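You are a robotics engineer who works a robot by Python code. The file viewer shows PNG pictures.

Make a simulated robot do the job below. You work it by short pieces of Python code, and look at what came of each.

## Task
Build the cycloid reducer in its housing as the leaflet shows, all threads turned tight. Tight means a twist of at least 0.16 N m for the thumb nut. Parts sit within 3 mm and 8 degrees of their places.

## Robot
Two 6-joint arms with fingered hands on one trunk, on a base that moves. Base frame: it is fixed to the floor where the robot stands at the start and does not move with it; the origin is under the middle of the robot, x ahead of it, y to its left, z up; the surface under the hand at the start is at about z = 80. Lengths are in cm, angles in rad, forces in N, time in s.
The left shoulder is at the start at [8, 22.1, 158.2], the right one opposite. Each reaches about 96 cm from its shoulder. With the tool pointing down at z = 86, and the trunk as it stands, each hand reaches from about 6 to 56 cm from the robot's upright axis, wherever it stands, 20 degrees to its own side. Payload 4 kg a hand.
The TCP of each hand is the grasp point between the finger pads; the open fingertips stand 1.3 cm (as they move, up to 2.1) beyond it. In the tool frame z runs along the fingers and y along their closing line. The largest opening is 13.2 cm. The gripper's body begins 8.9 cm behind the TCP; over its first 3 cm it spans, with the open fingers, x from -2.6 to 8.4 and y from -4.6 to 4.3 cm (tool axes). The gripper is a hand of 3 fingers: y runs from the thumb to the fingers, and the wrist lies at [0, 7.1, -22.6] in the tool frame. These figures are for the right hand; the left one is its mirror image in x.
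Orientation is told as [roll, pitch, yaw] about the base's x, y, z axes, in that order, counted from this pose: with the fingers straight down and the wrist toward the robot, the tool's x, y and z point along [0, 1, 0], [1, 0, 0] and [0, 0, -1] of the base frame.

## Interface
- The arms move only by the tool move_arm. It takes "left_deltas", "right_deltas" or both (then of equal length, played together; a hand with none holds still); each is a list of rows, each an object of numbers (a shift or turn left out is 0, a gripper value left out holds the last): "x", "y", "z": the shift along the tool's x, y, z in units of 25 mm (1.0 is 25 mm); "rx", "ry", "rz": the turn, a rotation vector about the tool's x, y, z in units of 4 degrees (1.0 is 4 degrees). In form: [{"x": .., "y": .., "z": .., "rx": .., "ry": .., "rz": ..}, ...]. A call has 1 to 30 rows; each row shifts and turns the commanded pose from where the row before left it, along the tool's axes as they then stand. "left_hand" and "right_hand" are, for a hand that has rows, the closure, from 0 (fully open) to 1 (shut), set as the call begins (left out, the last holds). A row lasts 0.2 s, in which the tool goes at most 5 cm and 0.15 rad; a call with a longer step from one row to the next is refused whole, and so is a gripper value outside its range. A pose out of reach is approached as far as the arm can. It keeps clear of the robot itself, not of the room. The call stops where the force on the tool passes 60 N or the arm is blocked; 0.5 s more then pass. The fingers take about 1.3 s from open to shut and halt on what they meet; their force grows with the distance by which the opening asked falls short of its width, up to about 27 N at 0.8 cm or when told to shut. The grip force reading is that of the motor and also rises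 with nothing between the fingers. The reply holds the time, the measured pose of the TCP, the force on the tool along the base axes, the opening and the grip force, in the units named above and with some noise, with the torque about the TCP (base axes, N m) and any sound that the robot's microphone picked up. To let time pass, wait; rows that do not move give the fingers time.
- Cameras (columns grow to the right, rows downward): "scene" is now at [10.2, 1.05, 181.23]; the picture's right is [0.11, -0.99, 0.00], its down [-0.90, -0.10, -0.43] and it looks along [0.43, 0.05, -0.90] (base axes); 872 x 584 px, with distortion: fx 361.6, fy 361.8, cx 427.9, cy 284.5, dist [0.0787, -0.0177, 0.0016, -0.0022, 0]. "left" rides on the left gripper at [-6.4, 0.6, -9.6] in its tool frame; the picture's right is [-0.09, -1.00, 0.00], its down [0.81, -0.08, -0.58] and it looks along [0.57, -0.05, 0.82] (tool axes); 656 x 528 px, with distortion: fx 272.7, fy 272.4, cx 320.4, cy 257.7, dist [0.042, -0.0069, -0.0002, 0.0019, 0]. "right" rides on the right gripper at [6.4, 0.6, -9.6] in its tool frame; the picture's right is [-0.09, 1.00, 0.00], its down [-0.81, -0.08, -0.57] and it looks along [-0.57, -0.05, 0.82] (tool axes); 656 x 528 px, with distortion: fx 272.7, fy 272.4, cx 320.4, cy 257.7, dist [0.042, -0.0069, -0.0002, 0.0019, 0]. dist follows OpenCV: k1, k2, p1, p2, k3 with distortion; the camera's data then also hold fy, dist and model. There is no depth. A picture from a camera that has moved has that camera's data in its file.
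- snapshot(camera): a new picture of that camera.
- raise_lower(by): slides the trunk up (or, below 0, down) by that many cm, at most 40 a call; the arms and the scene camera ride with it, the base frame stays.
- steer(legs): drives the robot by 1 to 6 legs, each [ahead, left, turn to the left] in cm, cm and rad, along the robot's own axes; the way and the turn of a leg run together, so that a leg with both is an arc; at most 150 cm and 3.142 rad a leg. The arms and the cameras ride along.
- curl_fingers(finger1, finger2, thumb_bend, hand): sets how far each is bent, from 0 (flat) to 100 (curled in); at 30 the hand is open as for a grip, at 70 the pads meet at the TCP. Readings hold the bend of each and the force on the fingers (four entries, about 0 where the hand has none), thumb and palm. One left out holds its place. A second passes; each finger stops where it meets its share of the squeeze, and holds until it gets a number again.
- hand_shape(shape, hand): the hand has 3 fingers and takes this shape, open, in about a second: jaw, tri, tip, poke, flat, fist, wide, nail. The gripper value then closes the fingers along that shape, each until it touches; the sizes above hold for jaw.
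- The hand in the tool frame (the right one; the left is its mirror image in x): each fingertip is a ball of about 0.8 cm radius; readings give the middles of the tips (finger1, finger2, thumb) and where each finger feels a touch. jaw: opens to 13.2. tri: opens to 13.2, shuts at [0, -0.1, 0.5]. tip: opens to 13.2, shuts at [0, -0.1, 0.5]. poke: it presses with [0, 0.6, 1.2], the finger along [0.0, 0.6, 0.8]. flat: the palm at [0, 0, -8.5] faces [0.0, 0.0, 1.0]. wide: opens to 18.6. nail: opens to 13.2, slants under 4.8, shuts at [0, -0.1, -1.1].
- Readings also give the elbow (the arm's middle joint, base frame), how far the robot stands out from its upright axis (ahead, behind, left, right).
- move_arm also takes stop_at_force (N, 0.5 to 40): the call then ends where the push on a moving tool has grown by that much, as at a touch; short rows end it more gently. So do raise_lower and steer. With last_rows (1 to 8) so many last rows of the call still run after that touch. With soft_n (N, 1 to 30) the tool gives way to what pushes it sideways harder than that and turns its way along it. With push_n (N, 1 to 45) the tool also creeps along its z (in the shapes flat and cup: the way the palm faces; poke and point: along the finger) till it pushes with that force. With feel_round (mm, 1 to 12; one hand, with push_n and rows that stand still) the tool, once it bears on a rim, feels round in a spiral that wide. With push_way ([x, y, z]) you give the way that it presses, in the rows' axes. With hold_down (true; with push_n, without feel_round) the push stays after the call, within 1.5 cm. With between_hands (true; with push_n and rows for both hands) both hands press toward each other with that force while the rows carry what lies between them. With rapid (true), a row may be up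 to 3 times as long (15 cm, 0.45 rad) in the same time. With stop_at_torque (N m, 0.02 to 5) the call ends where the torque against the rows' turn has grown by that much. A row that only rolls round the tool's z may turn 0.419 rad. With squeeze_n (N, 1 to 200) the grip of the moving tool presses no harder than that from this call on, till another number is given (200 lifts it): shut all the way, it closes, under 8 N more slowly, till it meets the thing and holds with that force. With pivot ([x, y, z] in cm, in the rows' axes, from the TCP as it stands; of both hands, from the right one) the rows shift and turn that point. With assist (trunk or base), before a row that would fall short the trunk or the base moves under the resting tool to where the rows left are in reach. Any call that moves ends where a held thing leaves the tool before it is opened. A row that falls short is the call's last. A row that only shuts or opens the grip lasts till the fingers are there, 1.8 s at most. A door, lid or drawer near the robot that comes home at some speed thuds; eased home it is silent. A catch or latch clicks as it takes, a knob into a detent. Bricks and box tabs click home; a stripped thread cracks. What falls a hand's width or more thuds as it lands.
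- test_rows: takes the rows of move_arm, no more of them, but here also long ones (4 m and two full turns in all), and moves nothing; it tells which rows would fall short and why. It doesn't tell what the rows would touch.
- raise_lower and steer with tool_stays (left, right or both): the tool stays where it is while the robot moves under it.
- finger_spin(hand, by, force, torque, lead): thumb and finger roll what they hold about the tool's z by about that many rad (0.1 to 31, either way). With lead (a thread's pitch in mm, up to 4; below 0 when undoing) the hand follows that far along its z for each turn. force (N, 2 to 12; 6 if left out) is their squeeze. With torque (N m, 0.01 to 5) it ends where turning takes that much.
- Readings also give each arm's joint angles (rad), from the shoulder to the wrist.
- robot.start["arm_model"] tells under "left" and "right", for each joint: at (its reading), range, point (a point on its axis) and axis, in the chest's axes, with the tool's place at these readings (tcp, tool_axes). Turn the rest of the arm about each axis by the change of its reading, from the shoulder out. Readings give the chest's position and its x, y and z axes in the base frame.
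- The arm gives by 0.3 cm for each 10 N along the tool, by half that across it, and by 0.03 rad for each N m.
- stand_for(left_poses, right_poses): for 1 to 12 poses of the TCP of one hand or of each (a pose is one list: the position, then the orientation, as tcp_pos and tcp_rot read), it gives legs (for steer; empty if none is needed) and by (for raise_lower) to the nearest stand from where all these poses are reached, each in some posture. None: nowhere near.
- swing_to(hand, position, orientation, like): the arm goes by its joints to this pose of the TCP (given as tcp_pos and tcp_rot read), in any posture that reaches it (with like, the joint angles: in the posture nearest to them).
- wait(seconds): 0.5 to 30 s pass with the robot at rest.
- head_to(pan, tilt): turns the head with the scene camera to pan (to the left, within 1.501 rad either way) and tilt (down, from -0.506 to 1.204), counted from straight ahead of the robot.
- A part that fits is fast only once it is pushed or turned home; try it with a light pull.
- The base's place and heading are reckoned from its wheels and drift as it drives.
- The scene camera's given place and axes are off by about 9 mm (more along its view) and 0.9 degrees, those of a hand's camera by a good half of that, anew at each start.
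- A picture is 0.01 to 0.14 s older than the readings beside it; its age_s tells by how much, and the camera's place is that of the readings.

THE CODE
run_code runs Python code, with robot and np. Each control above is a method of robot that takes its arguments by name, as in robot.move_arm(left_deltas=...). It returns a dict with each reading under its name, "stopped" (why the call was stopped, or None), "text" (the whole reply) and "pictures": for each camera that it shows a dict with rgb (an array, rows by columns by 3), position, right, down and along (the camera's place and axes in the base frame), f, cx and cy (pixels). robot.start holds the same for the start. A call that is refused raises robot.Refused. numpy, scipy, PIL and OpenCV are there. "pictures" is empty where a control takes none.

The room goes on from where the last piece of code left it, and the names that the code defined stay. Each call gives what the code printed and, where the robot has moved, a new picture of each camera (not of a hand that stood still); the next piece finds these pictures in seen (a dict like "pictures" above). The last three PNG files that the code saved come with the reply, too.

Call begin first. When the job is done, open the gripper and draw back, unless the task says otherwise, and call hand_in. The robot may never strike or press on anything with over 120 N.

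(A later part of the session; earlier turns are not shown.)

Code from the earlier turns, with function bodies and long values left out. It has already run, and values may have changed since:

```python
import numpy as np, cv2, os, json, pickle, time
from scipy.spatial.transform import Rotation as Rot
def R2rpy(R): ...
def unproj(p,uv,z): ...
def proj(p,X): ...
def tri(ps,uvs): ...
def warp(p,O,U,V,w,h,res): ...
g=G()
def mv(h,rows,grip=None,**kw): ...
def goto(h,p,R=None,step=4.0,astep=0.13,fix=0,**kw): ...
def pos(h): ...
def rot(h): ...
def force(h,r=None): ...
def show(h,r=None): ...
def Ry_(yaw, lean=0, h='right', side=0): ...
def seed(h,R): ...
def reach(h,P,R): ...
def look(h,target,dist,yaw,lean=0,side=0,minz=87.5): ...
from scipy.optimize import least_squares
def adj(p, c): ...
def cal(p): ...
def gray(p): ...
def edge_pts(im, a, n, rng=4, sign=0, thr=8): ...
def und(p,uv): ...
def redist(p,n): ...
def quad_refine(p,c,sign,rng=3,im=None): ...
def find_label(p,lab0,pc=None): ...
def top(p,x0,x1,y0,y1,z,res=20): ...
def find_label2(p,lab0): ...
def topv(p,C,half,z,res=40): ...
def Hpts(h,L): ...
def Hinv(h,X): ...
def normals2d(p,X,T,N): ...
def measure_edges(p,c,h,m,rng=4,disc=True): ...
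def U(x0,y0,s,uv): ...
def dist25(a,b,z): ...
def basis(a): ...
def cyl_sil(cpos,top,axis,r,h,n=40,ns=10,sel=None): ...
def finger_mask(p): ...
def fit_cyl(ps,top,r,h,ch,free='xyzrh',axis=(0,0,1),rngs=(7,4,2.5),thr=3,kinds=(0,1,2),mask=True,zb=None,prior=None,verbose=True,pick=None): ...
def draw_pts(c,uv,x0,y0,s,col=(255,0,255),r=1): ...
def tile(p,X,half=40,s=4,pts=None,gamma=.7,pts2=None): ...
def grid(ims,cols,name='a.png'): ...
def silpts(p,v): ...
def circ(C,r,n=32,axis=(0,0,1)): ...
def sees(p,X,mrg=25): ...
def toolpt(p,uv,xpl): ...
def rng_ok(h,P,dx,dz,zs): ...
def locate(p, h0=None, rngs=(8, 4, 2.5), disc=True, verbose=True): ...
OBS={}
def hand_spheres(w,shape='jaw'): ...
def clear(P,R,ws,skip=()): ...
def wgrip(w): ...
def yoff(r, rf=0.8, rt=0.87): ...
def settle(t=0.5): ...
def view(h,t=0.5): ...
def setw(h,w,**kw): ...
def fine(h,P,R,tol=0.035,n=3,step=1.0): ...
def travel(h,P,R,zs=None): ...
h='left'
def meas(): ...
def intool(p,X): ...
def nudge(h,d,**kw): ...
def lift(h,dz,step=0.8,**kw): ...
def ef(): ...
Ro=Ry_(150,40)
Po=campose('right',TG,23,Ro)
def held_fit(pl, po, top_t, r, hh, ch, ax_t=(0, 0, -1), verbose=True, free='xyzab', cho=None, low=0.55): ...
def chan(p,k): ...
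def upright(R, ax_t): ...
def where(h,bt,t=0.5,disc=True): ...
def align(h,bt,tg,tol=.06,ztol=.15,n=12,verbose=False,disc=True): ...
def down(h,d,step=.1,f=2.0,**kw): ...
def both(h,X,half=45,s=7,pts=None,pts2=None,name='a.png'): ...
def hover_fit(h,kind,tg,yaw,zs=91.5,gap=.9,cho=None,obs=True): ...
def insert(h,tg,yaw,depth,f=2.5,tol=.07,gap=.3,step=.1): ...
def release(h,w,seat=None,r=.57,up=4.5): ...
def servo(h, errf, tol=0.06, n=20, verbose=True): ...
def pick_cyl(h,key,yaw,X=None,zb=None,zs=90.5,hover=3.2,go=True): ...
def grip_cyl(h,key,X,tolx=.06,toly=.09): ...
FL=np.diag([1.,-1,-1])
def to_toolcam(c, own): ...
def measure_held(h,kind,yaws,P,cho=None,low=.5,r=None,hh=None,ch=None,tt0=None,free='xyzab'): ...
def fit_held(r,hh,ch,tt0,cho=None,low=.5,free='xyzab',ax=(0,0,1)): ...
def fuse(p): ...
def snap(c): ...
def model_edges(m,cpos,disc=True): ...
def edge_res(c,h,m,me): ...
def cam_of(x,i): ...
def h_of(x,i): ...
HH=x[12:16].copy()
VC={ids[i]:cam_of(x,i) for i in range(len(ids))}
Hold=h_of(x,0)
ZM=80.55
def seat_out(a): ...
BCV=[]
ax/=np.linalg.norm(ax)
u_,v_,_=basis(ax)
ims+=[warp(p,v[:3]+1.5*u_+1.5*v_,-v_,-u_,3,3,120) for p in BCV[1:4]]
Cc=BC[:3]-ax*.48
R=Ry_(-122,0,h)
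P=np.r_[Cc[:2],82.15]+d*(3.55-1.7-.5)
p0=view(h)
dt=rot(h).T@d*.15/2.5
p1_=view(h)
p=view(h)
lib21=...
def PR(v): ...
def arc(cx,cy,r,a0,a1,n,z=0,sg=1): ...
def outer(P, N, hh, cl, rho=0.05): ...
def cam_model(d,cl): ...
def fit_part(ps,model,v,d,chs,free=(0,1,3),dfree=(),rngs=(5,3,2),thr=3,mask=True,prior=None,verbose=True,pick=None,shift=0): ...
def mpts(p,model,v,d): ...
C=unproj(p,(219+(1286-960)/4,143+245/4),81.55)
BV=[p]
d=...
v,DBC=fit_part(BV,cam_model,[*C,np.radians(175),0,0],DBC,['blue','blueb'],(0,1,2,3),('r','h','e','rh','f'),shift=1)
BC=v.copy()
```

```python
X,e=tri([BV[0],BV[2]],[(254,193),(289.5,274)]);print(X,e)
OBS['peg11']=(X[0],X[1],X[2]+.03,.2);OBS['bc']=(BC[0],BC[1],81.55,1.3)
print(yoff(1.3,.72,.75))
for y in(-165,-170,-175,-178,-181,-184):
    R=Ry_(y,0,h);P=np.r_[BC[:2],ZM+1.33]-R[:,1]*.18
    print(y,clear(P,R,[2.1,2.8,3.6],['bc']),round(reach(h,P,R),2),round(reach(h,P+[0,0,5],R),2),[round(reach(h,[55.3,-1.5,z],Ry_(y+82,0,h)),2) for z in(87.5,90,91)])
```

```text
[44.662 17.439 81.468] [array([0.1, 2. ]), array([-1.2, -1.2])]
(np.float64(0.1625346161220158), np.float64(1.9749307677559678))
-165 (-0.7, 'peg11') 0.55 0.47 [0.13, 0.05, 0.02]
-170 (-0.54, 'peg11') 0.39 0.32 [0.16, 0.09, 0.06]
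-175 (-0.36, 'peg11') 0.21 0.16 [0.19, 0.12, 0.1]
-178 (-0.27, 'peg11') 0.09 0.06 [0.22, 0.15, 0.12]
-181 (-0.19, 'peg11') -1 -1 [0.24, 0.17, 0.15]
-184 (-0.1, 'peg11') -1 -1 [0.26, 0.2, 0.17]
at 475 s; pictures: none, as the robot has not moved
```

```python
lib22=r'''
def grip_part(h,model,v,d,chs,yaw,w,yo,zt,sq,touch=True,zs=88,hover=3,tol=.07,go=True,tch=2.0):
    # v: pose of the part's top; zt: height of the TCP for the grip
    R=Ry_(yaw,0,h);v=np.array(v,float);P=lambda:np.r_[v[:2],zt]-R[:,1]*yo;g.ims=[]
    if go:
        setw(h,w);travel(h,P()+[0,0,hover],R,max(zs,pos(h)[2]))
        p=view(h);v1,_=fit_part([p],model,v,d,chs,(0,1,3),rngs=(7,4,2));g.ims.append(tile(p,v1[:3],g.half,160/g.half,mpts(p,model,v1,d)))
        if np.linalg.norm(v1[:2]-v[:2])>.5 or g.fitq[0][1]>1: grid(g.ims,1);raise Exception('part not where expected')
        v=v1;r=goto(h,P()+[0,0,.35 if touch else 0],R,step=.5,stop_at_force=3)
        if r.get('stopped'): raise Exception('met something on the way down')
    def ef():
        p=view(h);v[:]=fit_part([p],model,v,d,chs,(0,1,3),rngs=(5,3,2),verbose=False)[0];g.pv=p;return intool(p,v[:3])[:2]-[0,yo]
    servo(h,ef,tol,20,False)
    if touch:
        r=down(h,.8,.05,tch);show(h)
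    p=view(h);v[:]=fit_part([p],model,v,d,chs,(0,1,3),rngs=(5,3,2),verbose=False)[0];g.tt=intool(p,v[:3]);print('before',g.tt,'yaw %.1f'%np.degrees(v[3]),force(h));g.ims.append(tile(p,v[:3],g.half,160/g.half,mpts(p,model,v,d)))
    g.yt=v[3]-np.arctan2(p['R'][1,0],p['R'][0,0])
    r=mv(h,[{}],1.0,squeeze_n=sq);r=settle();show(h);print(r[h+'_fingertips'],r.get(h+'_touch'))
    return v
def own_tool(p): return to_toolcam(p,dict(p,fromarm=lambda X:X))
def held_part(h,model,d,chs,free=(0,1,2,3,4,5),v0=None,obs=(),prior=(.3,.3,.12,.2,.06,.06),pick=None,p=None):
    # pose of the held part's top in the flipped tool frame
    p=p or view(h);a=own_tool(p);fm=finger_mask(p);a['fm']=fm
    v0=np.r_[FL@g.tt,g.yt,0,0] if v0 is None else v0
    for b in obs: b['fm']=fm*0
    v,_=fit_part([a]+list(obs),model,v0,d,chs,free,prior=prior,rngs=(6,4,2.5,2),pick=pick);g.hv=v
    g.ims+=[tile(q,v[:3],g.half,160/g.half,mpts(q,model,v,d)) for q in [a]+list(obs)];return v
def pose_for(hv,X,yaw,loc=(0,0,0)):
    # tool pose that puts the held part level, turned to yaw, with its point loc at X
    Rp=Rot.from_euler('z',yaw).as_matrix();Rf=Rp@PR(hv).T;R=Rf@FL
    bt=FL@(hv[:3]+PR(hv)@np.array(loc,float));return np.array(X)-R@bt,R,bt
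'''
open('lib22.py','w').write(lib22); exec(lib22)
OBS['peg11']=(44.95,17.15,81.2,.2);g.half=40
R=Ry_(-122,0,h);print(clear(np.r_[BC[:2],ZM+1.33]-R[:,1]*.17,R,[2,2.8,3.4],['bc']))
CH=['blue','blueb']
v=grip_part(h,cam_model,BC,DBC,CH,-122,3.3,.17,ZM+1.33,6)
lift(h,1.5,.5);show(h);hv=held_part(h,cam_model,DBC,CH);grid(g.ims,3)
```

```text
(0.26, 'peg11')
pos [46.432 19.626 81.538] yaw 184.8 tilt [0. 0.] {} [(88, 0.09)]
STOPPED: stopped in row 4 (left hand): the force on the tool changed by as much as was asked; the commanded pose now lies on the row's line, as far along as the tool got
left t 486.0 pos [46.67 19.67 82.13] rpy [   0.1   -0.1 -121.8] F [-0.8  0.7  0.5] T [ 0.01 -0.02  0.  ] w 3.24 gf 0.0 ff [0.0, 0.0, 0.1, 0.1, 0.9, 0.1] ["stopped in row 4 (left hand): the force on the tool changed by as much as was asked; the commanded pose now lies on the row's line, as far along as the tool got"]
before [-0.012  0.199  0.53 ] yaw 184.8 [-0.846  0.674  1.5  ]
left t 487.9 pos [46.47 19.68 82.08] rpy [   0.1   -0.1 -121.8] F [ 0.3 -1.4  1.1] T [ 0.    0.03 -0.01] w 1.72 gf 6.3 ff [4.5, 2.5, 0.1, 0.0, 6.5, 0.0] []
[[-1.25, 1.81, 0.63], [1.18, 1.73, 0.59], [0.09, -1.68, 0.37]] [[-0.92, 1.3, 0.72], [0.74, 1.31, 0.52], [0.04, -0.98, 0.52]]
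left t 488.9 pos [46.46 19.72 83.56] rpy [   0.1   -0.1 -121.8] F [ 0.4 -0.1  0.6] T [ 0.   -0.01  0.  ] w 1.7 gf 6.3 ff [3.8, 2.4, 0.1, 0.0, 6.3, 0.0] []
pos [-0.031 -0.214 -0.487] yaw 214.4 tilt [-1.781 -0.052] {} [(68, 0.08)]
at 489 s; pictures: scene, left, a.png
```

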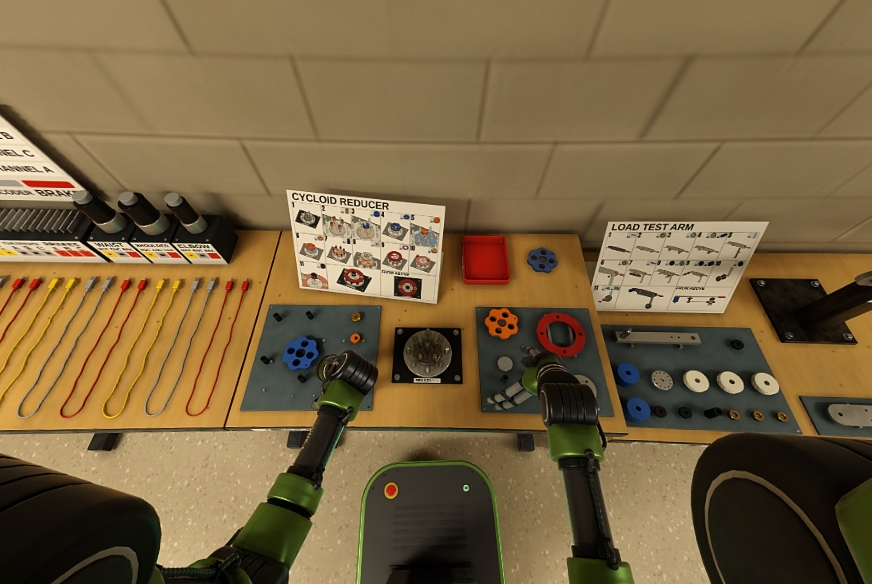

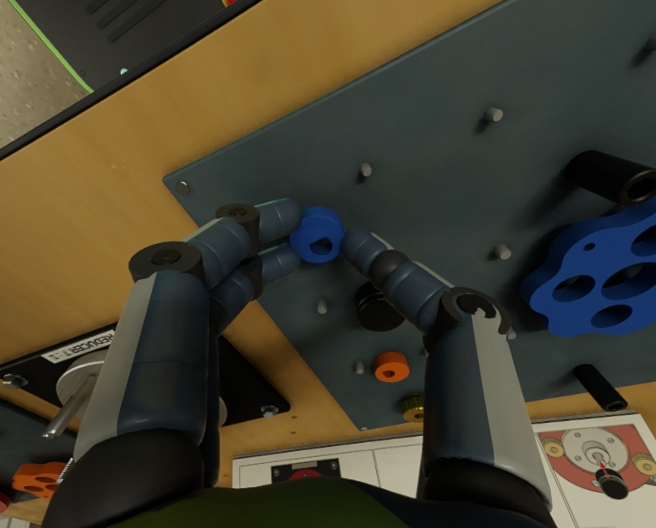

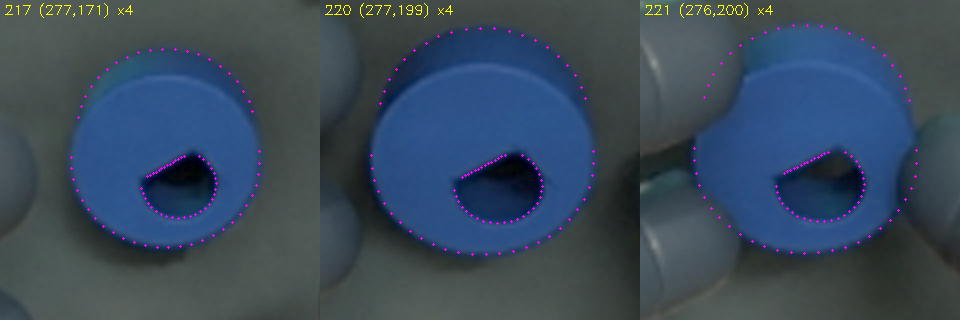

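```python
S=np.array([49.0,25.0,ZM+.99]);P,R,bt=pose_for(hv,S,np.radians(232));print(P,np.degrees(R2rpy(R)),clear(P,R,[1.7,3.2],['bc']))
travel(h,P+[0,0,.5],R,84.5);r=down(h,.8,.1,1.5);show(h)
setw(h,3.2);settle();lift(h,3,1);show(h)
OBS['bc']=(S[0],S[1],81.55,1.3)
v=grip_part(h,cam_model,[*S,np.radians(232),0,0],DBC,CH,-152,3.3,.19,ZM+1.35,7,zs=85,tch=3)
lift(h,1.5,.5);show(h);hv=held_part(h,cam_model,DBC,CH);grid(g.ims,3);OBS.pop('bc')
```

```text
[48.98  25.219 82.026] [ -1.78   -0.052 -72.41 ] (0.81, 'peg4')
STOPPED: stopped in row 8 (left hand): the force on the tool changed by as much as was asked; the commanded pose now lies on the row's line, as far along as the tool got
left t 495.0 pos [48.94 25.25 82.05] rpy [ -1.8   0.1 -72.1] F [ 1.  -0.6  1.5] T [0.04 0.   0.  ] w 1.66 gf 6.1 ff [4.0, 2.6, 0.0, 0.1, 7.5, 0.0] ["stopped in row 8 (left hand): the force on the tool changed by as much as was asked; the commanded pose now lies on the row's line, as far along as the tool got"]
left t 498.3 pos [49.   25.15 85.08] rpy [ -1.8   0.1 -72.1] F [ 0.1 -0.3  0.5] T [-0.03  0.01  0.  ] w 3.16 gf 0.0 ff [0.0, 0.0, 0.0, 0.0, 0.0, 0.0] []
pos [49.058 24.949 81.54 ] yaw 233.1 tilt [0. 0.] {} [(88, 0.15)]
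STOPPED: stopped in row 6 (left hand): the force on the tool changed by as much as was asked; the commanded pose now lies on the row's line, as far along as the tool got
left t 506.8 pos [49.2  25.11 81.93] rpy [  -0.3   -0.1 -152.3] F [-0.3  0.2  0.8] T [-0.03  0.01 -0.01] w 3.47 gf 0.1 ff [0.0, 0.6, 0.0, 0.0, 0.5, 0.1] ["stopped in row 6 (left hand): the force on the tool changed by as much as was asked; the commanded pose now lies on the row's line, as far along as the tool got"]
before [-0.011  0.212  0.52 ] yaw 233.0 [ 0.316 -0.004  1.8  ]
left t 508.9 pos [49.16 25.08 81.88] rpy [  -0.2    0.  -151.9] F [ 0.  -1.  -0.5] T [-0.    0.01 -0.01] w 2.09 gf 7.4 ff [3.2, 2.9, 0.1, 0.0, 6.0, 0.1] []
[[-1.19, 1.79, 0.42], [1.24, 1.74, 0.51], [0.03, -1.68, 0.37]] [[-0.81, 1.33, 0.48], [0.85, 1.36, 0.52], [0.06, -1.01, 0.37]]
left t 509.9 pos [49.18 25.07 83.43] rpy [  -0.2    0.1 -151.9] F [-0.4  0.6  0.7] T [ 0.02  0.02 -0.01] w 2.1 gf 7.2 ff [3.3, 3.0, 0.0, 0.0, 6.1, 0.1] []
pos [ 0.011 -0.242 -0.383] yaw 293.2 tilt [-2.197 -0.009] {} [(70, 0.07)]
at 510 s; pictures: scene, left, a.png
```

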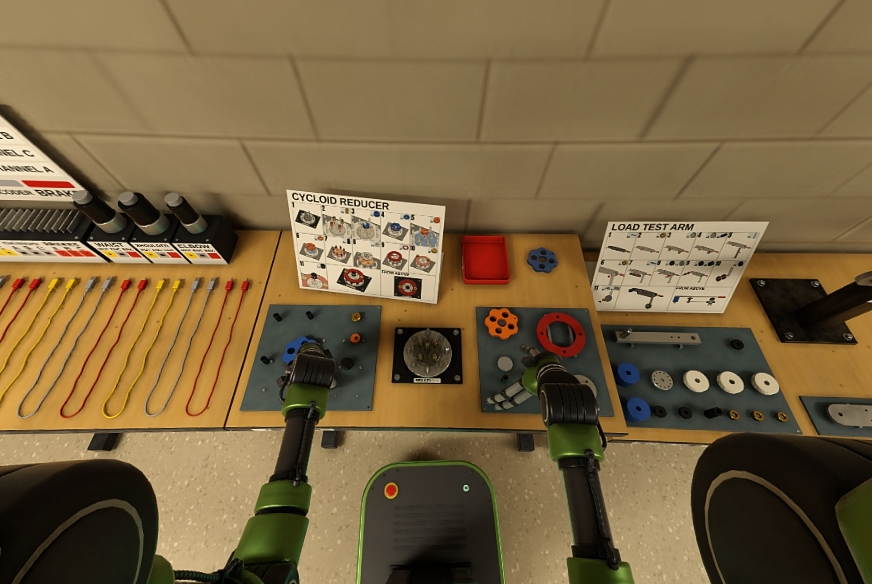

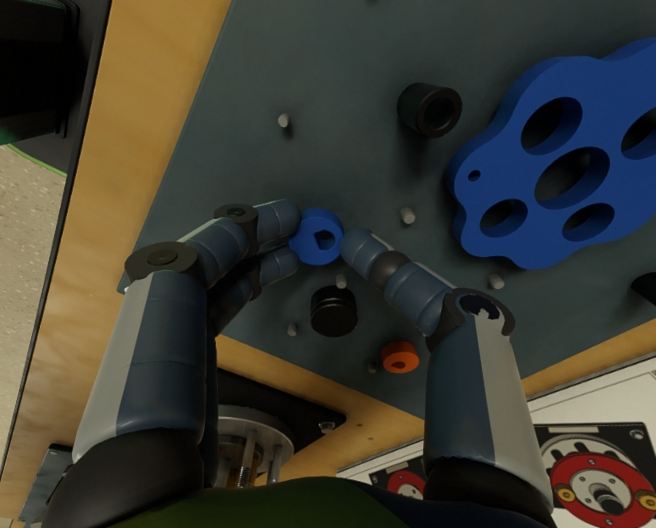

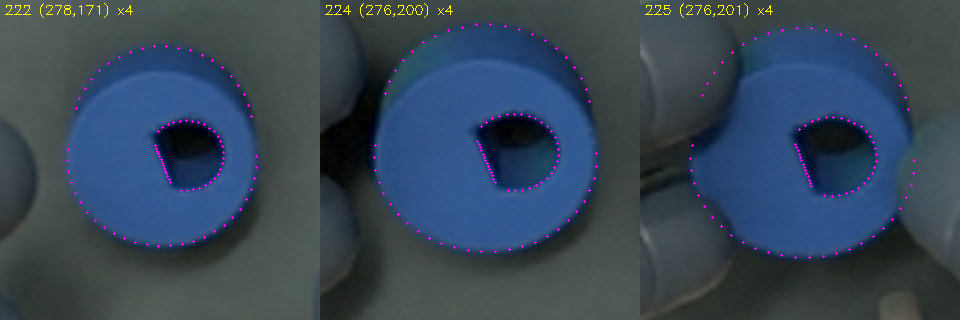

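```python
def shaft_model(d,cl):
    a0=np.arccos(d['f']/d['rh']);P2,N2=arc(0,0,d['rh'],a0+.25,2*np.pi-a0-.25,26)
    t=np.linspace(-.75,.75,14)*d['rh']*np.sin(a0);P3=np.c_[np.full(14,d['f']),t,0*t]
    return np.vstack([P2,P3]),np.vstack([N2,np.tile([1.,0,0],(14,1))]),np.zeros(40)
for i in(23,24,25,27,9,10):
    vs,ds=fit_part([VC[i]],shaft_model,[*Hpts(Hold,[0,0,7.11]),Hold[3]-np.pi/2,0,0],dict(rh=.5,f=.32),['grey'],(0,1,3),('rh','f'),thr=1.5,mask=False,rngs=(3,2,1.5));print('   ',Hinv(Hold,vs[:3]),np.degrees(vs[3]-Hold[3]))
goto('right',[46,-17,93],Ry_(148,30));goto('right',Po,Ro,step=2)
def obs_views(h,yaws,P):
    o='right' if h=='left' else 'left';ps=[]
    for y in yaws:
        travel(h,P,Ry_(y,0,h));settle()
        a=locate(snap(h),rngs=(4,3,2),verbose=False);b=locate(snap(o),rngs=(4,3,2),verbose=False);ps.append(to_toolcam(b,a))
    return ps
ob=obs_views(h,(-185,-150,-120),[53,-1,93.5]);g.ims=[]
def lowpick(p,X,N,K): return np.ones(len(K),bool) if p['cam']==h else (K==0)&(X[:,2]<-1.15)
hv=held_part(h,cam_model,DBC,CH,v0=hv,obs=ob,pick=lowpick);grid(g.ims,4)
```

```text
pos [55.365 -1.355 88.002] yaw -97.6 tilt [0. 0.] {'rh': 0.495, 'f': 0.321} [(32, 0.07)]
    [0.001 0.007 7.11 ] -94.772812776572
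pos [55.365 -1.34  88.002] yaw -92.8 tilt [0. 0.] {'rh': 0.503, 'f': 0.303} [(40, 0.05)]
    [0.001 0.021 7.11 ] -90.0078987663402
pos [55.355 -1.355 88.002] yaw -87.7 tilt [0. 0.] {'rh': 0.504, 'f': 0.343} [(40, 0.1)]
    [-0.009  0.006  7.11 ] -84.92211449347195
pos [55.385 -1.346 88.002] yaw -92.5 tilt [0. 0.] {'rh': 0.504, 'f': 0.308} [(37, 0.09)]
    [0.021 0.017 7.11 ] -89.74466223382834
pos [55.354 -1.363 88.002] yaw -92.6 tilt [0. 0.] {'rh': 0.518, 'f': 0.301} [(36, 0.08)]
    [-0.009 -0.002  7.11 ] -89.85409609390757
pos [55.328 -1.387 88.002] yaw -93.1 tilt [0. 0.] {'rh': 0.546, 'f': 0.281} [(38, 0.15)]
    [-0.035 -0.027  7.11 ] -90.35013593646323
pos [-0.053 -0.201 -0.366] yaw 294.7 tilt [-1.857  2.387] {} [(66, 0.19), (25, 0.51), (25, 0.29), (18, 0.26)]
at 522 s; pictures: scene, right, left, a.png
```

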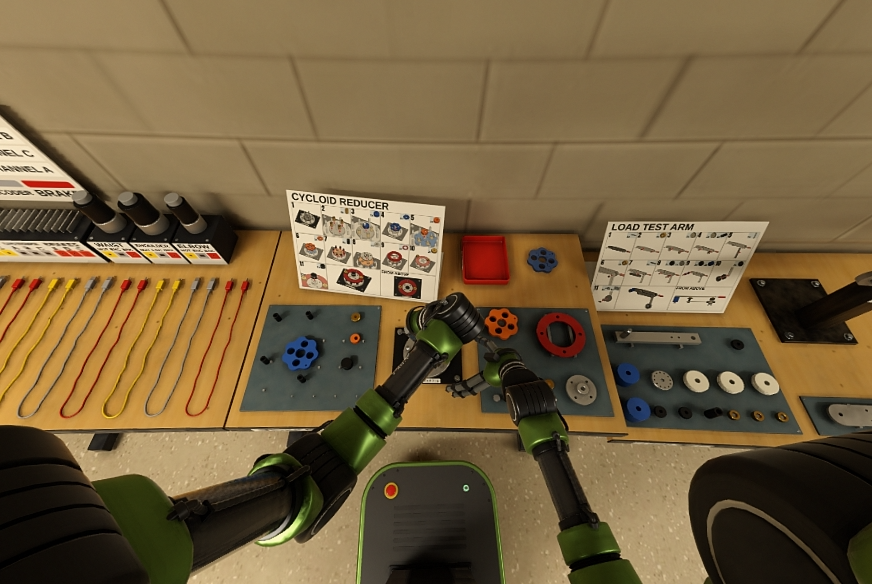

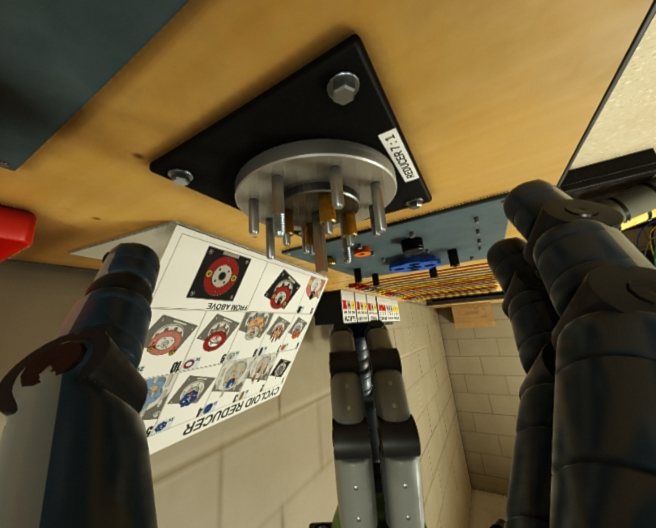

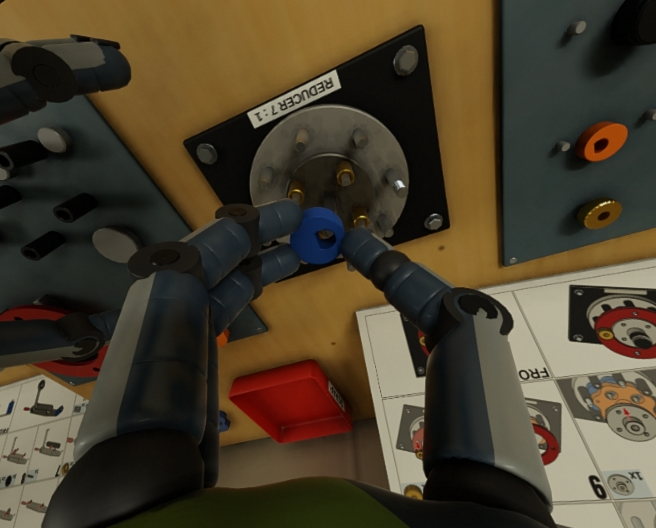

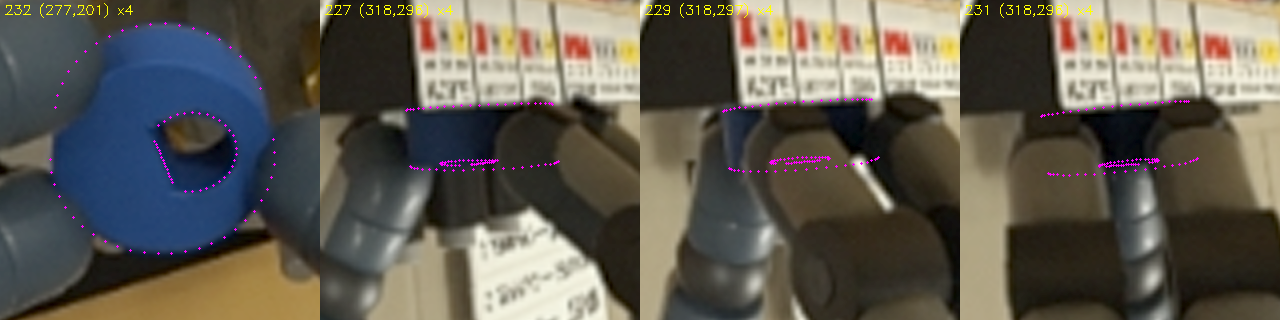

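```python
SH0=Hpts(HH,[0,0,7.11]);FLAT=HH[3]-np.pi/2
def refit(h,model,d,chs,z=None,tp=.015):
    v0=g.hv.copy()
    if z is not None: v0[2]=z;v0[4:]=0
    return held_part(h,model,d,chs,v0=v0,prior=(.3,.3,.02,.2,tp,tp))
g.ims=[];hv=refit(h,cam_model,DBC,CH,-.39)
loc=(-DBC['e'],0,-1.0)
P,R,bt=pose_for(hv,SH0+[0,0,.3],FLAT,loc);print(np.degrees(R2rpy(R)),bt)
travel(h,P+[0,0,.4],R);goto(h,P,R,step=.4)
hv=refit(h,cam_model,DBC,CH);P,R,bt=pose_for(hv,SH0+[0,0,.3],FLAT,loc)
align(h,bt,SH0+[0,0,.25],.04,.12,25)
def held_world(p,hv):
    Rt=np.array([p['fromarm'](p['tcp']+p['R'][:,i])-p['fromarm'](p['tcp']) for i in range(3)]).T@FL
    Rw=Rt@PR(hv);return p['fromarm'](p['tcp'])+Rt@hv[:3],np.degrees(Rot.from_matrix(Rw).as_euler('xyz'))
print(held_world(g.last,hv),np.degrees(FLAT))
a,b,ims=both(h,SH0,32,7,pts=circ(SH0,.5),name=None);grid(ims,2)
```

```text
pos [-0.026 -0.203 -0.42 ] yaw 293.8 tilt [-2.183  1.09 ] {} [(67, 0.18)]
[  -2.182    1.089 -116.651] [-0.129 -0.098  1.431]
pos [-0.007 -0.201 -0.451] yaw 293.1 tilt [-1.66   1.447] {} [(67, 0.12)]
aligned [0.018 0.029 0.018] edges 129 rms 0.16
(array([55.31 , -1.663, 89.266]), array([ -0.663,  -0.09 , -93.527])) -92.80162157513215
at 528 s; pictures: scene, left, a.png
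```

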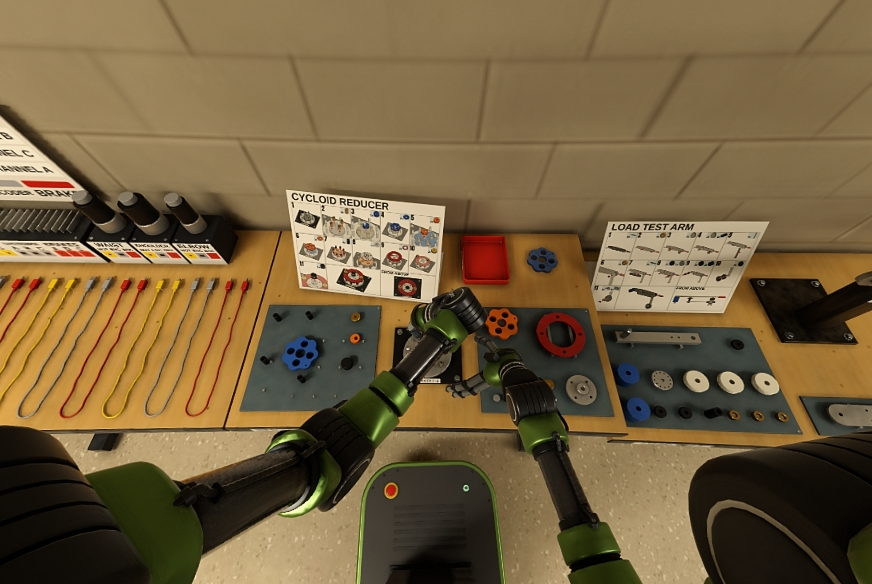

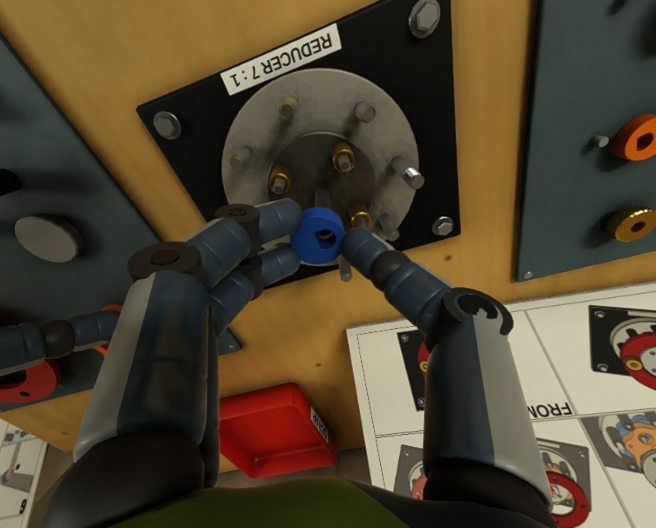

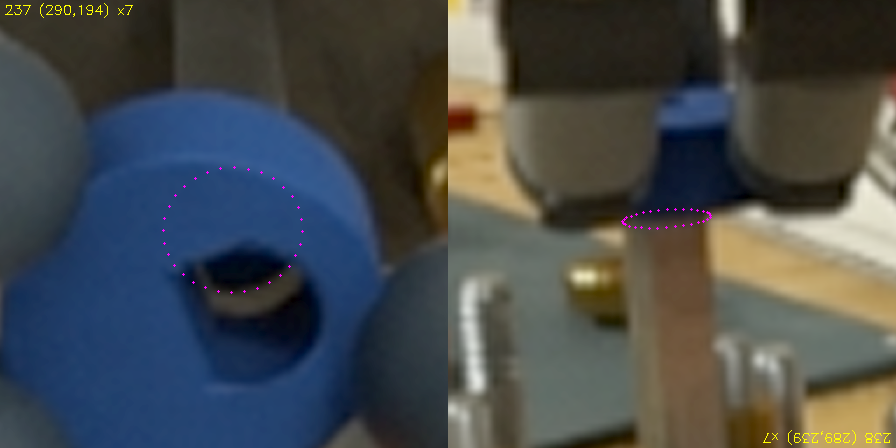

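```python
r=down(h,1.2,.06,2.0);show(h)
print(where(h,bt)-SH0,force(h));g.ims=[];hv2=held_part(h,cam_model,DBC,CH,v0=hv,prior=(.3,.3,.1,.2,.05,.05));g.hv=hv
a,b,ims=both(h,SH0,32,7,pts=circ(SH0,.5),name=None);grid(ims,2)
```

```text
left t 532.3 pos [55.56 -1.52 88.55] rpy [  -2.3    1.2 -116.6] F [ 0.1 -1.6 -0.2] T [-0.    0.01  0.  ] w 1.86 gf 7.0 ff [3.9, 3.6, 0.0, 0.1, 5.2, 0.1] []
[ 0.016  0.054 -0.952] [-1.07  -2.233 -0.2  ]
pos [-0.018 -0.237 -0.581] yaw 280.4 tilt [-9.123  0.488] {} [(69, 0.19)]
at 533 s; pictures: scene, left, a.png
```

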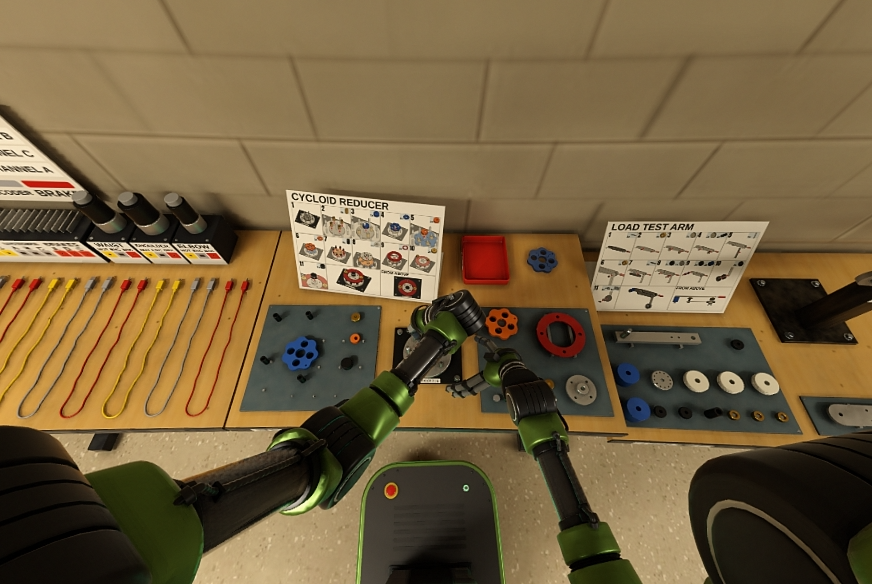

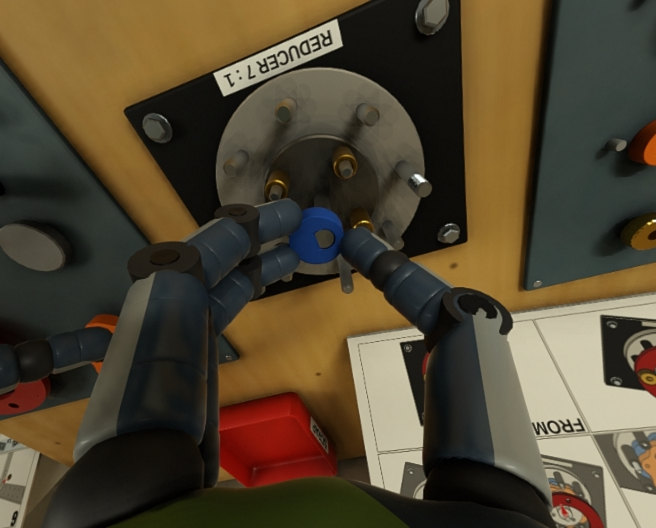

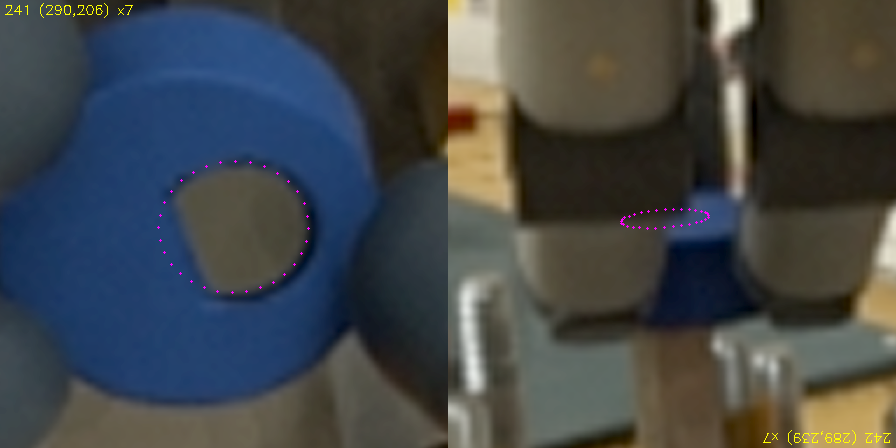

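```python
print(clear(pos(h)-[0,0,.8],rot(h),[2,3],['shaft']))
r=down(h,.8,.08,3.0);show(h)
setw(h,3.2);settle();show(h);lift(h,3.5,.9)
vc=np.r_[Hpts(HH,[0,-.35,2.85]),FLAT,0,0]
a,b,ims=both(h,vc[:3],45,6,pts=circ(vc[:3],1.3),name=None);grid(ims,2)
```

```text
(0.66, 'o225')
left t 535.6 pos [55.48 -1.42 87.73] rpy [  -2.2    1.2 -116.6] F [-0.5 -1.6  1. ] T [-0.04  0.02  0.02] w 1.87 gf 7.1 ff [4.4, 3.6, 0.1, 0.0, 5.5, 0.0] []
left t 537.4 pos [55.38 -1.24 87.61] rpy [  -2.2    1.2 -116.6] F [-0.5 -0.1 -0.1] T [-0.01  0.02 -0.01] w 3.11 gf 0.1 ff [0.0, 0.0, 0.1, 0.0, 0.1, 0.0] []
at 539 s; pictures: scene, left, a.png
```

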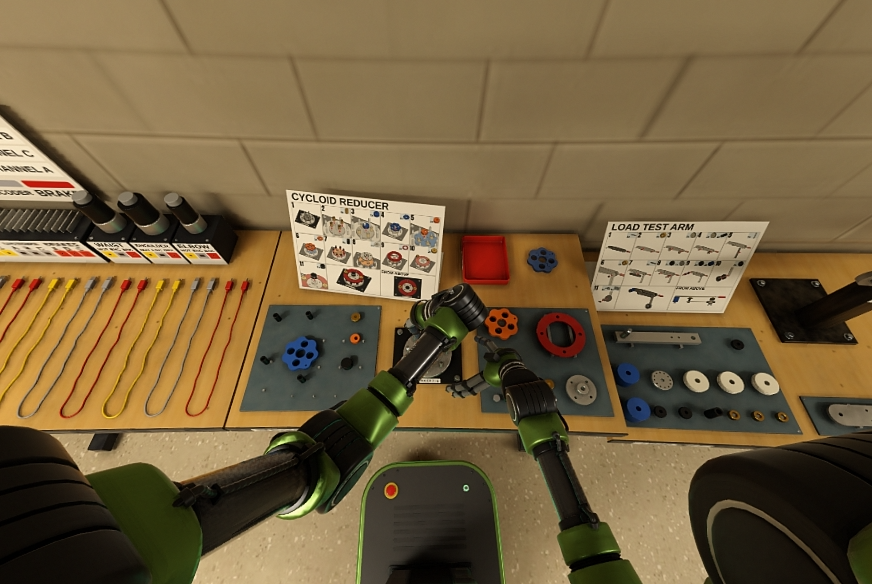

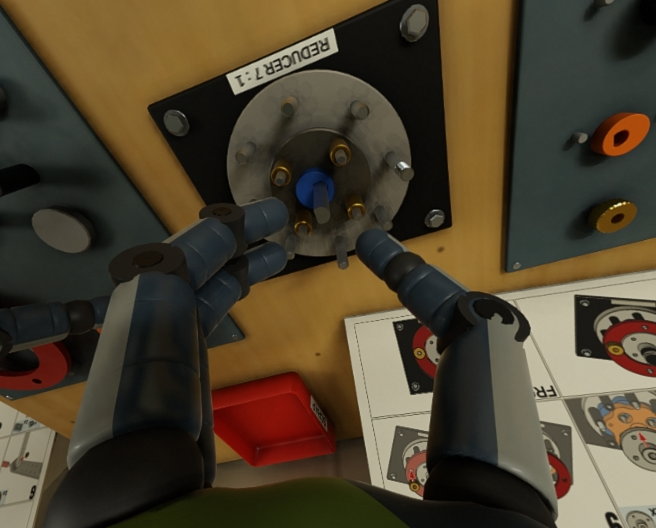

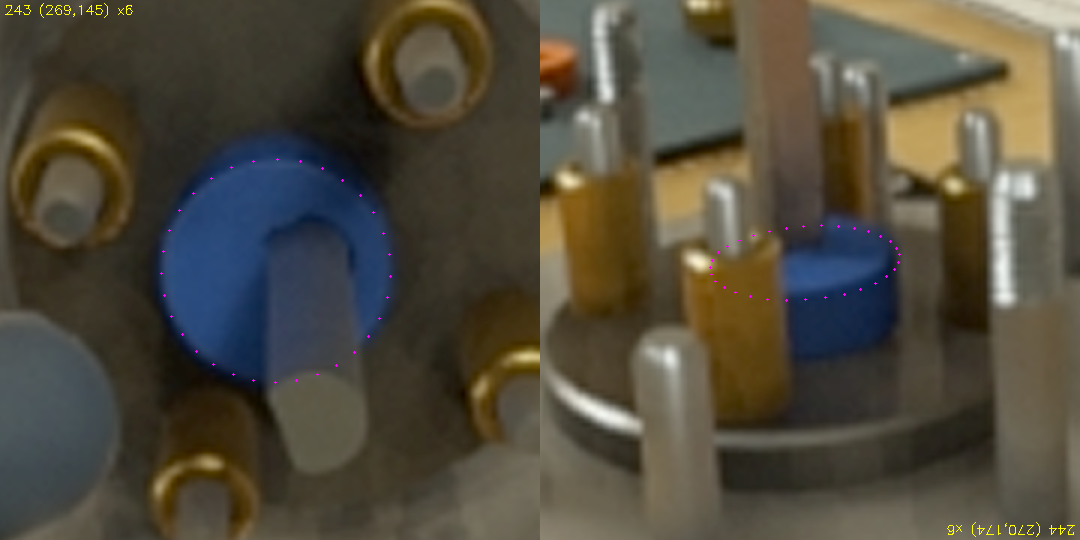

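```python
lib23=r'''
def disc_r(d,an): return d['r0']+d['a1']*np.cos(7*an)+d['a2']*np.cos(14*an)
def disc_model(d,cl):
    an=np.arange(112)*2*np.pi/112;r=disc_r(d,an);dr=(disc_r(d,an+1e-4)-r)/1e-4
    c,s=np.cos(an),np.sin(an);P=np.c_[r*c,r*s,0*r];N=np.c_[r*c+dr*s,r*s-dr*c,0*r];N/=np.linalg.norm(N,axis=1,keepdims=True)
    Ps,Ns=[],[];P,N=outer(P,N,d['h'],cl);Ps.append(P);Ns.append(N)
    P,N=arc(0,0,d['rc'],0,2*np.pi,24,sg=-1);Ps.append(P);Ns.append(N)
    for k in range(4):
        a=np.pi/4+k*np.pi/2+d['da'];P,N=arc(d['R']*np.cos(a),d['R']*np.sin(a),d['rh'],0,2*np.pi,18,sg=-1);Ps.append(P);Ns.append(N)
    P,N=arc(d['Rd'],0,.2,0,2*np.pi,8,sg=-1);Ps.append(P);Ns.append(N)
    return np.vstack(Ps),np.vstack(Ns),np.r_[np.zeros(112),np.ones(24+72+8)]
DD=dict(r0=4.4,a1=.3,a2=-.04,h=1.0,rc=1.33,R=2.7,rh=.95,da=0.,Rd=3.9)
'''
open('lib23.py','w').write(lib23); exec(lib23)
travel(h,[54,22,92],Ry_(-130,0,h));setw(h,13.2)
C=np.array([56.0,33.6,81.55]);DV=[]
for yaw,lean,d in[(-130,-25,19),(-130,0,19),(-75,0,19)]:
    q=look(h,C,d,yaw,lean,minz=85)
    if q: DV.append(cal(q))
grid([topv(q,C,6,81.55,40) for q in DV],3)
```

```text
at 551 s; pictures: scene, left, a.png
```

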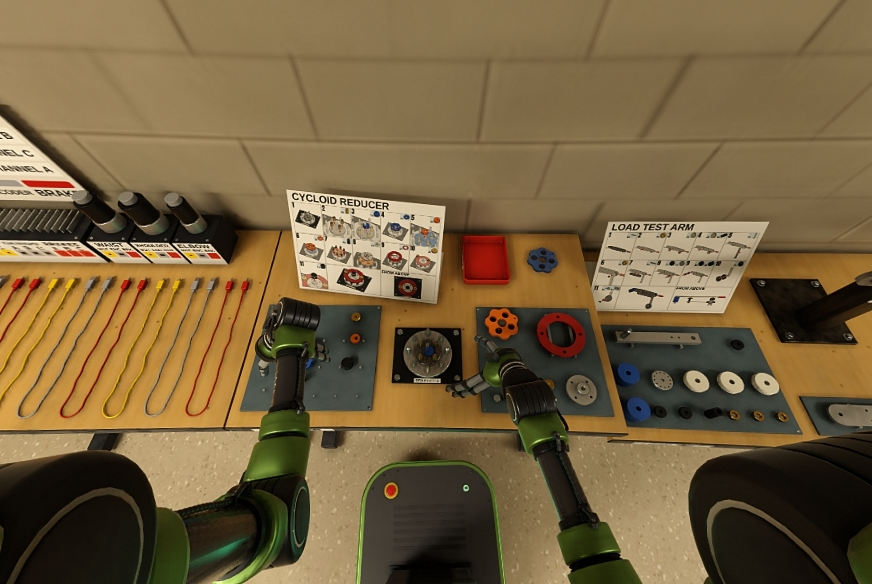

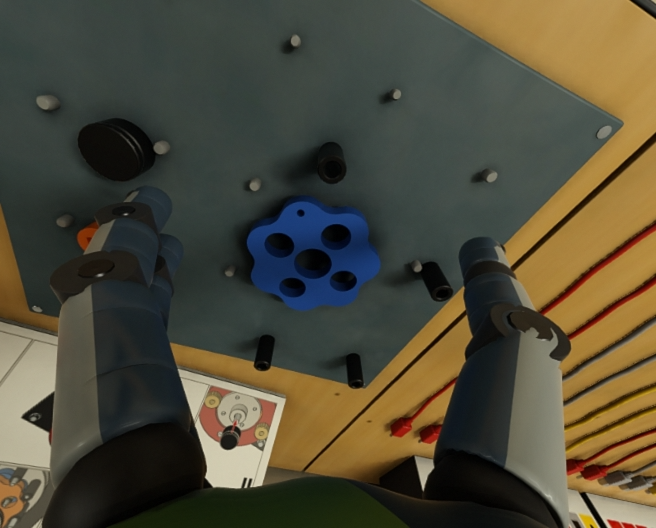

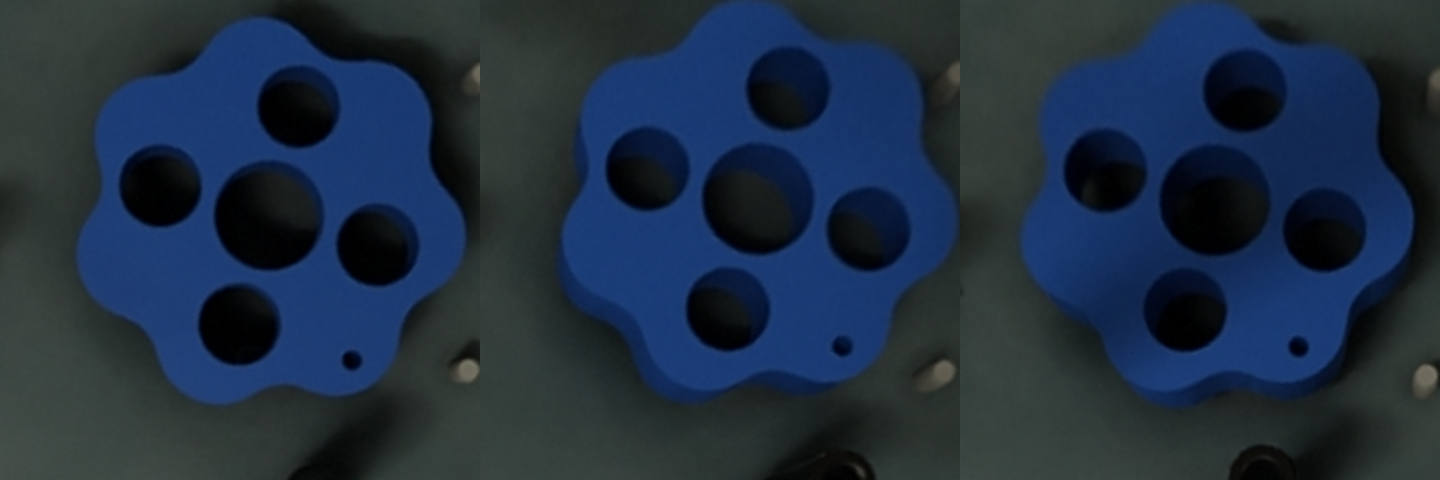

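```python
def tv2uv(p,px,C=C,z=81.55): return proj(p,[C[0]+6-px[1]/40,C[1]+6-px[0]/40,z])
X,e=tri(DV,[tv2uv(DV[0],(269,215)),tv2uv(DV[1],(758-480,198)),tv2uv(DV[2],(1215-960,200))]);print(X,e)
v,DD=fit_part(DV,disc_model,[*X,np.radians(210),0,0],DD,CH,(0,1,2,3,4,5),('r0','a1','a2','h','rc','R','rh','Rd','da'),rngs=(6,4,2.5,2),shift=1)
BD=v.copy();grid([tile(q,v[:3],85,3,mpts(q,disc_model,v,DD)) for q in DV],3)
```

```text
[56.473 33.017 82.377] [array([ 0.8, -0.4]), array([-0.7, -0.5]), array([-0.7,  0.6])]
pos [56.449 33.062 82.334] yaw 209.7 tilt [0.063 0.113] {'r0': 4.451, 'a1': 0.343, 'a2': -0.036, 'h': 1.008, 'rc': 1.314, 'R': 2.709, 'rh': 0.983, 'Rd': 4.017, 'da': 0.001} [(218, 0.1), (218, 0.09), (218, 0.09)]
at 551 s; pictures: a.png
```

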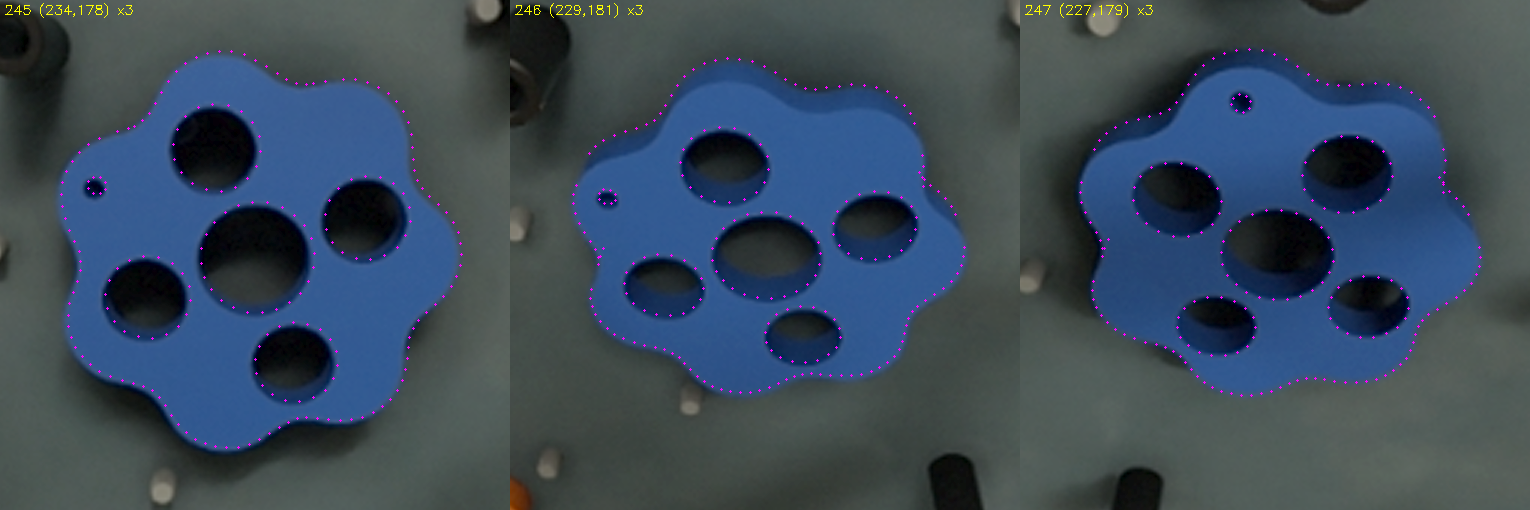

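```python
lib24=r'''
def disc_tips(al,d=None,rf=.72,rt=.76):
    # al: direction of the fingers counted from the dimple; gives y of finger at x=-1.2, x=+1.2 (flipped tool axes use the same sizes) and of the thumb, from the disc's middle
    d=d or DD;an=np.arange(720)*np.pi/360;r=disc_r(d,an);ey=np.array([np.cos(al),np.sin(al)]);ex=np.array([-ey[1],ey[0]])
    O=np.c_[r*np.cos(an),r*np.sin(an)];ox,oy=O@ex,O@ey;out=[];nrm=[]
    for x,rr,sg in((-1.2,rf,1),(1.2,rf,1),(0,rt,-1)):
        k=np.abs(ox-x)<rr;y=sg*oy[k]+np.sqrt(rr**2-(ox[k]-x)**2);j=y.argmax();out.append(sg*y[j]);nrm.append(np.degrees(np.arcsin((x-ox[k][j])/rr)))
    return np.array(out),np.array(nrm)
def spheres3(ys):
    S=[]
    for i,x in enumerate((-1.2,1.2,0)):
        w=2*(abs(ys[i])-(.8 if i<2 else .9));s=hand_spheres(w)[24*i:24*i+24].copy();S.append(s)
    return np.vstack(S)
def clearS(P,R,S,skip=()):
    C=np.array(P)+S[:,:3]@R.T;best=(9,None)
    for k,(x,y,zt,r) in OBS.items():
        if k in skip: continue
        dr=np.maximum(np.hypot(C[:,0]-x,C[:,1]-y)-r,0);dz=np.maximum(C[:,2]-zt,0);d=(np.hypot(dr,dz)-S[:,3]).min()
        if d<best[0]: best=(round(float(d),2),k)
    return best
def disc_opts(h,Cw,dim,yaws,skip=()):
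    for yaw in yaws:
        ys,nr=disc_tips(np.radians(yaw)-dim);mid=(ys[:2].mean()+ys[2])/2;R=Ry_(yaw,0,h);low=None
        for zc in np.arange(6.6,2.4,-.05):
            P=np.r_[Cw[:2],HH[2]+zc+.5]+R[:,1]*mid
            c=min(clearS(P,R,spheres3(ys-mid+np.array([o,o,-o])),skip) for o in(0,.4))
            if c[0]<.05: break
        print(yaw,'normals',np.round(nr),'mid %.2f'%mid,'width %.2f'%(ys[:2].mean()-ys[2]-1.6),'ball centre down to %.2f'%(zc+.05),c[1])
'''
open('lib24.py','w').write(lib24); exec(lib24)
CB=Hpts(HH,[0,-.35,2.88]);DIMB=HH[3]+np.pi/2
disc_opts('left',CB,DIMB,range(-195,-80,5),['bd'])
```

```text
-195 normals [ 7. -4. -2.] mid -0.19 width 9.06 ball centre down to 5.85 p180
-190 normals [13.  4. -8.] mid -0.18 width 8.99 ball centre down to 5.65 p180
-185 normals [ 11.   9. -17.] mid -0.17 width 8.82 ball centre down to 5.80 p0
-180 normals [-33.  16. -23.] mid -0.11 width 8.62 ball centre down to 5.80 p0
-175 normals [-39.  24. -25.] mid 0.04 width 8.49 ball centre down to 5.85 p180
-170 normals [-32.  33.  -4.] mid 0.15 width 8.35 ball centre down to 5.85 p180
-165 normals [-26.  39.  25.] mid 0.04 width 8.49 ball centre down to 5.70 p180
-160 normals [-15.  33.  23.] mid -0.11 width 8.61 ball centre down to 4.85 p225
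-155 normals [ -8. -10.  17.] mid -0.17 width 8.82 ball centre down to 4.85 p225
-150 normals [ -3. -12.   7.] mid -0.18 width 8.99 ball centre down to 4.85 p225
-145 normals [ 5. -6.  1.] mid -0.19 width 9.06 ball centre down to 4.75 p225
-140 normals [11.  1. -5.] mid -0.19 width 9.02 ball centre down to 4.85 p45
-135 normals [ 13.   6. -14.] mid -0.17 width 8.88 ball centre down to 4.85 p45
-130 normals [ -7.  16. -20.] mid -0.14 width 8.66 ball centre down to 4.85 p225
-125 normals [-40.  23. -26.] mid -0.00 width 8.53 ball centre down to 4.85 p225
-120 normals [-36.  32. -21.] mid 0.13 width 8.38 ball centre down to 4.80 p225
-115 normals [-27.  38.  24.] mid 0.08 width 8.44 ball centre down to 6.20 p270
-110 normals [-19.  39.  26.] mid -0.06 width 8.58 ball centre down to 6.30 p270
-105 normals [-12.  -9.  17.] mid -0.16 width 8.75 ball centre down to 6.30 p270
-100 normals [ -6. -14.  11.] mid -0.18 width 8.95 ball centre down to 6.30 p270
-95 normals [ 2. -9.  4.] mid -0.19 width 9.05 ball centre down to 6.30 p90
-90 normals [ 9. -2. -5.] mid -0.19 width 9.04 ball centre down to 6.30 p90
-85 normals [ 14.   6. -11.] mid -0.18 width 8.93 ball centre down to 6.30 p270
at 551 s; pictures: none, as the robot has not moved
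```

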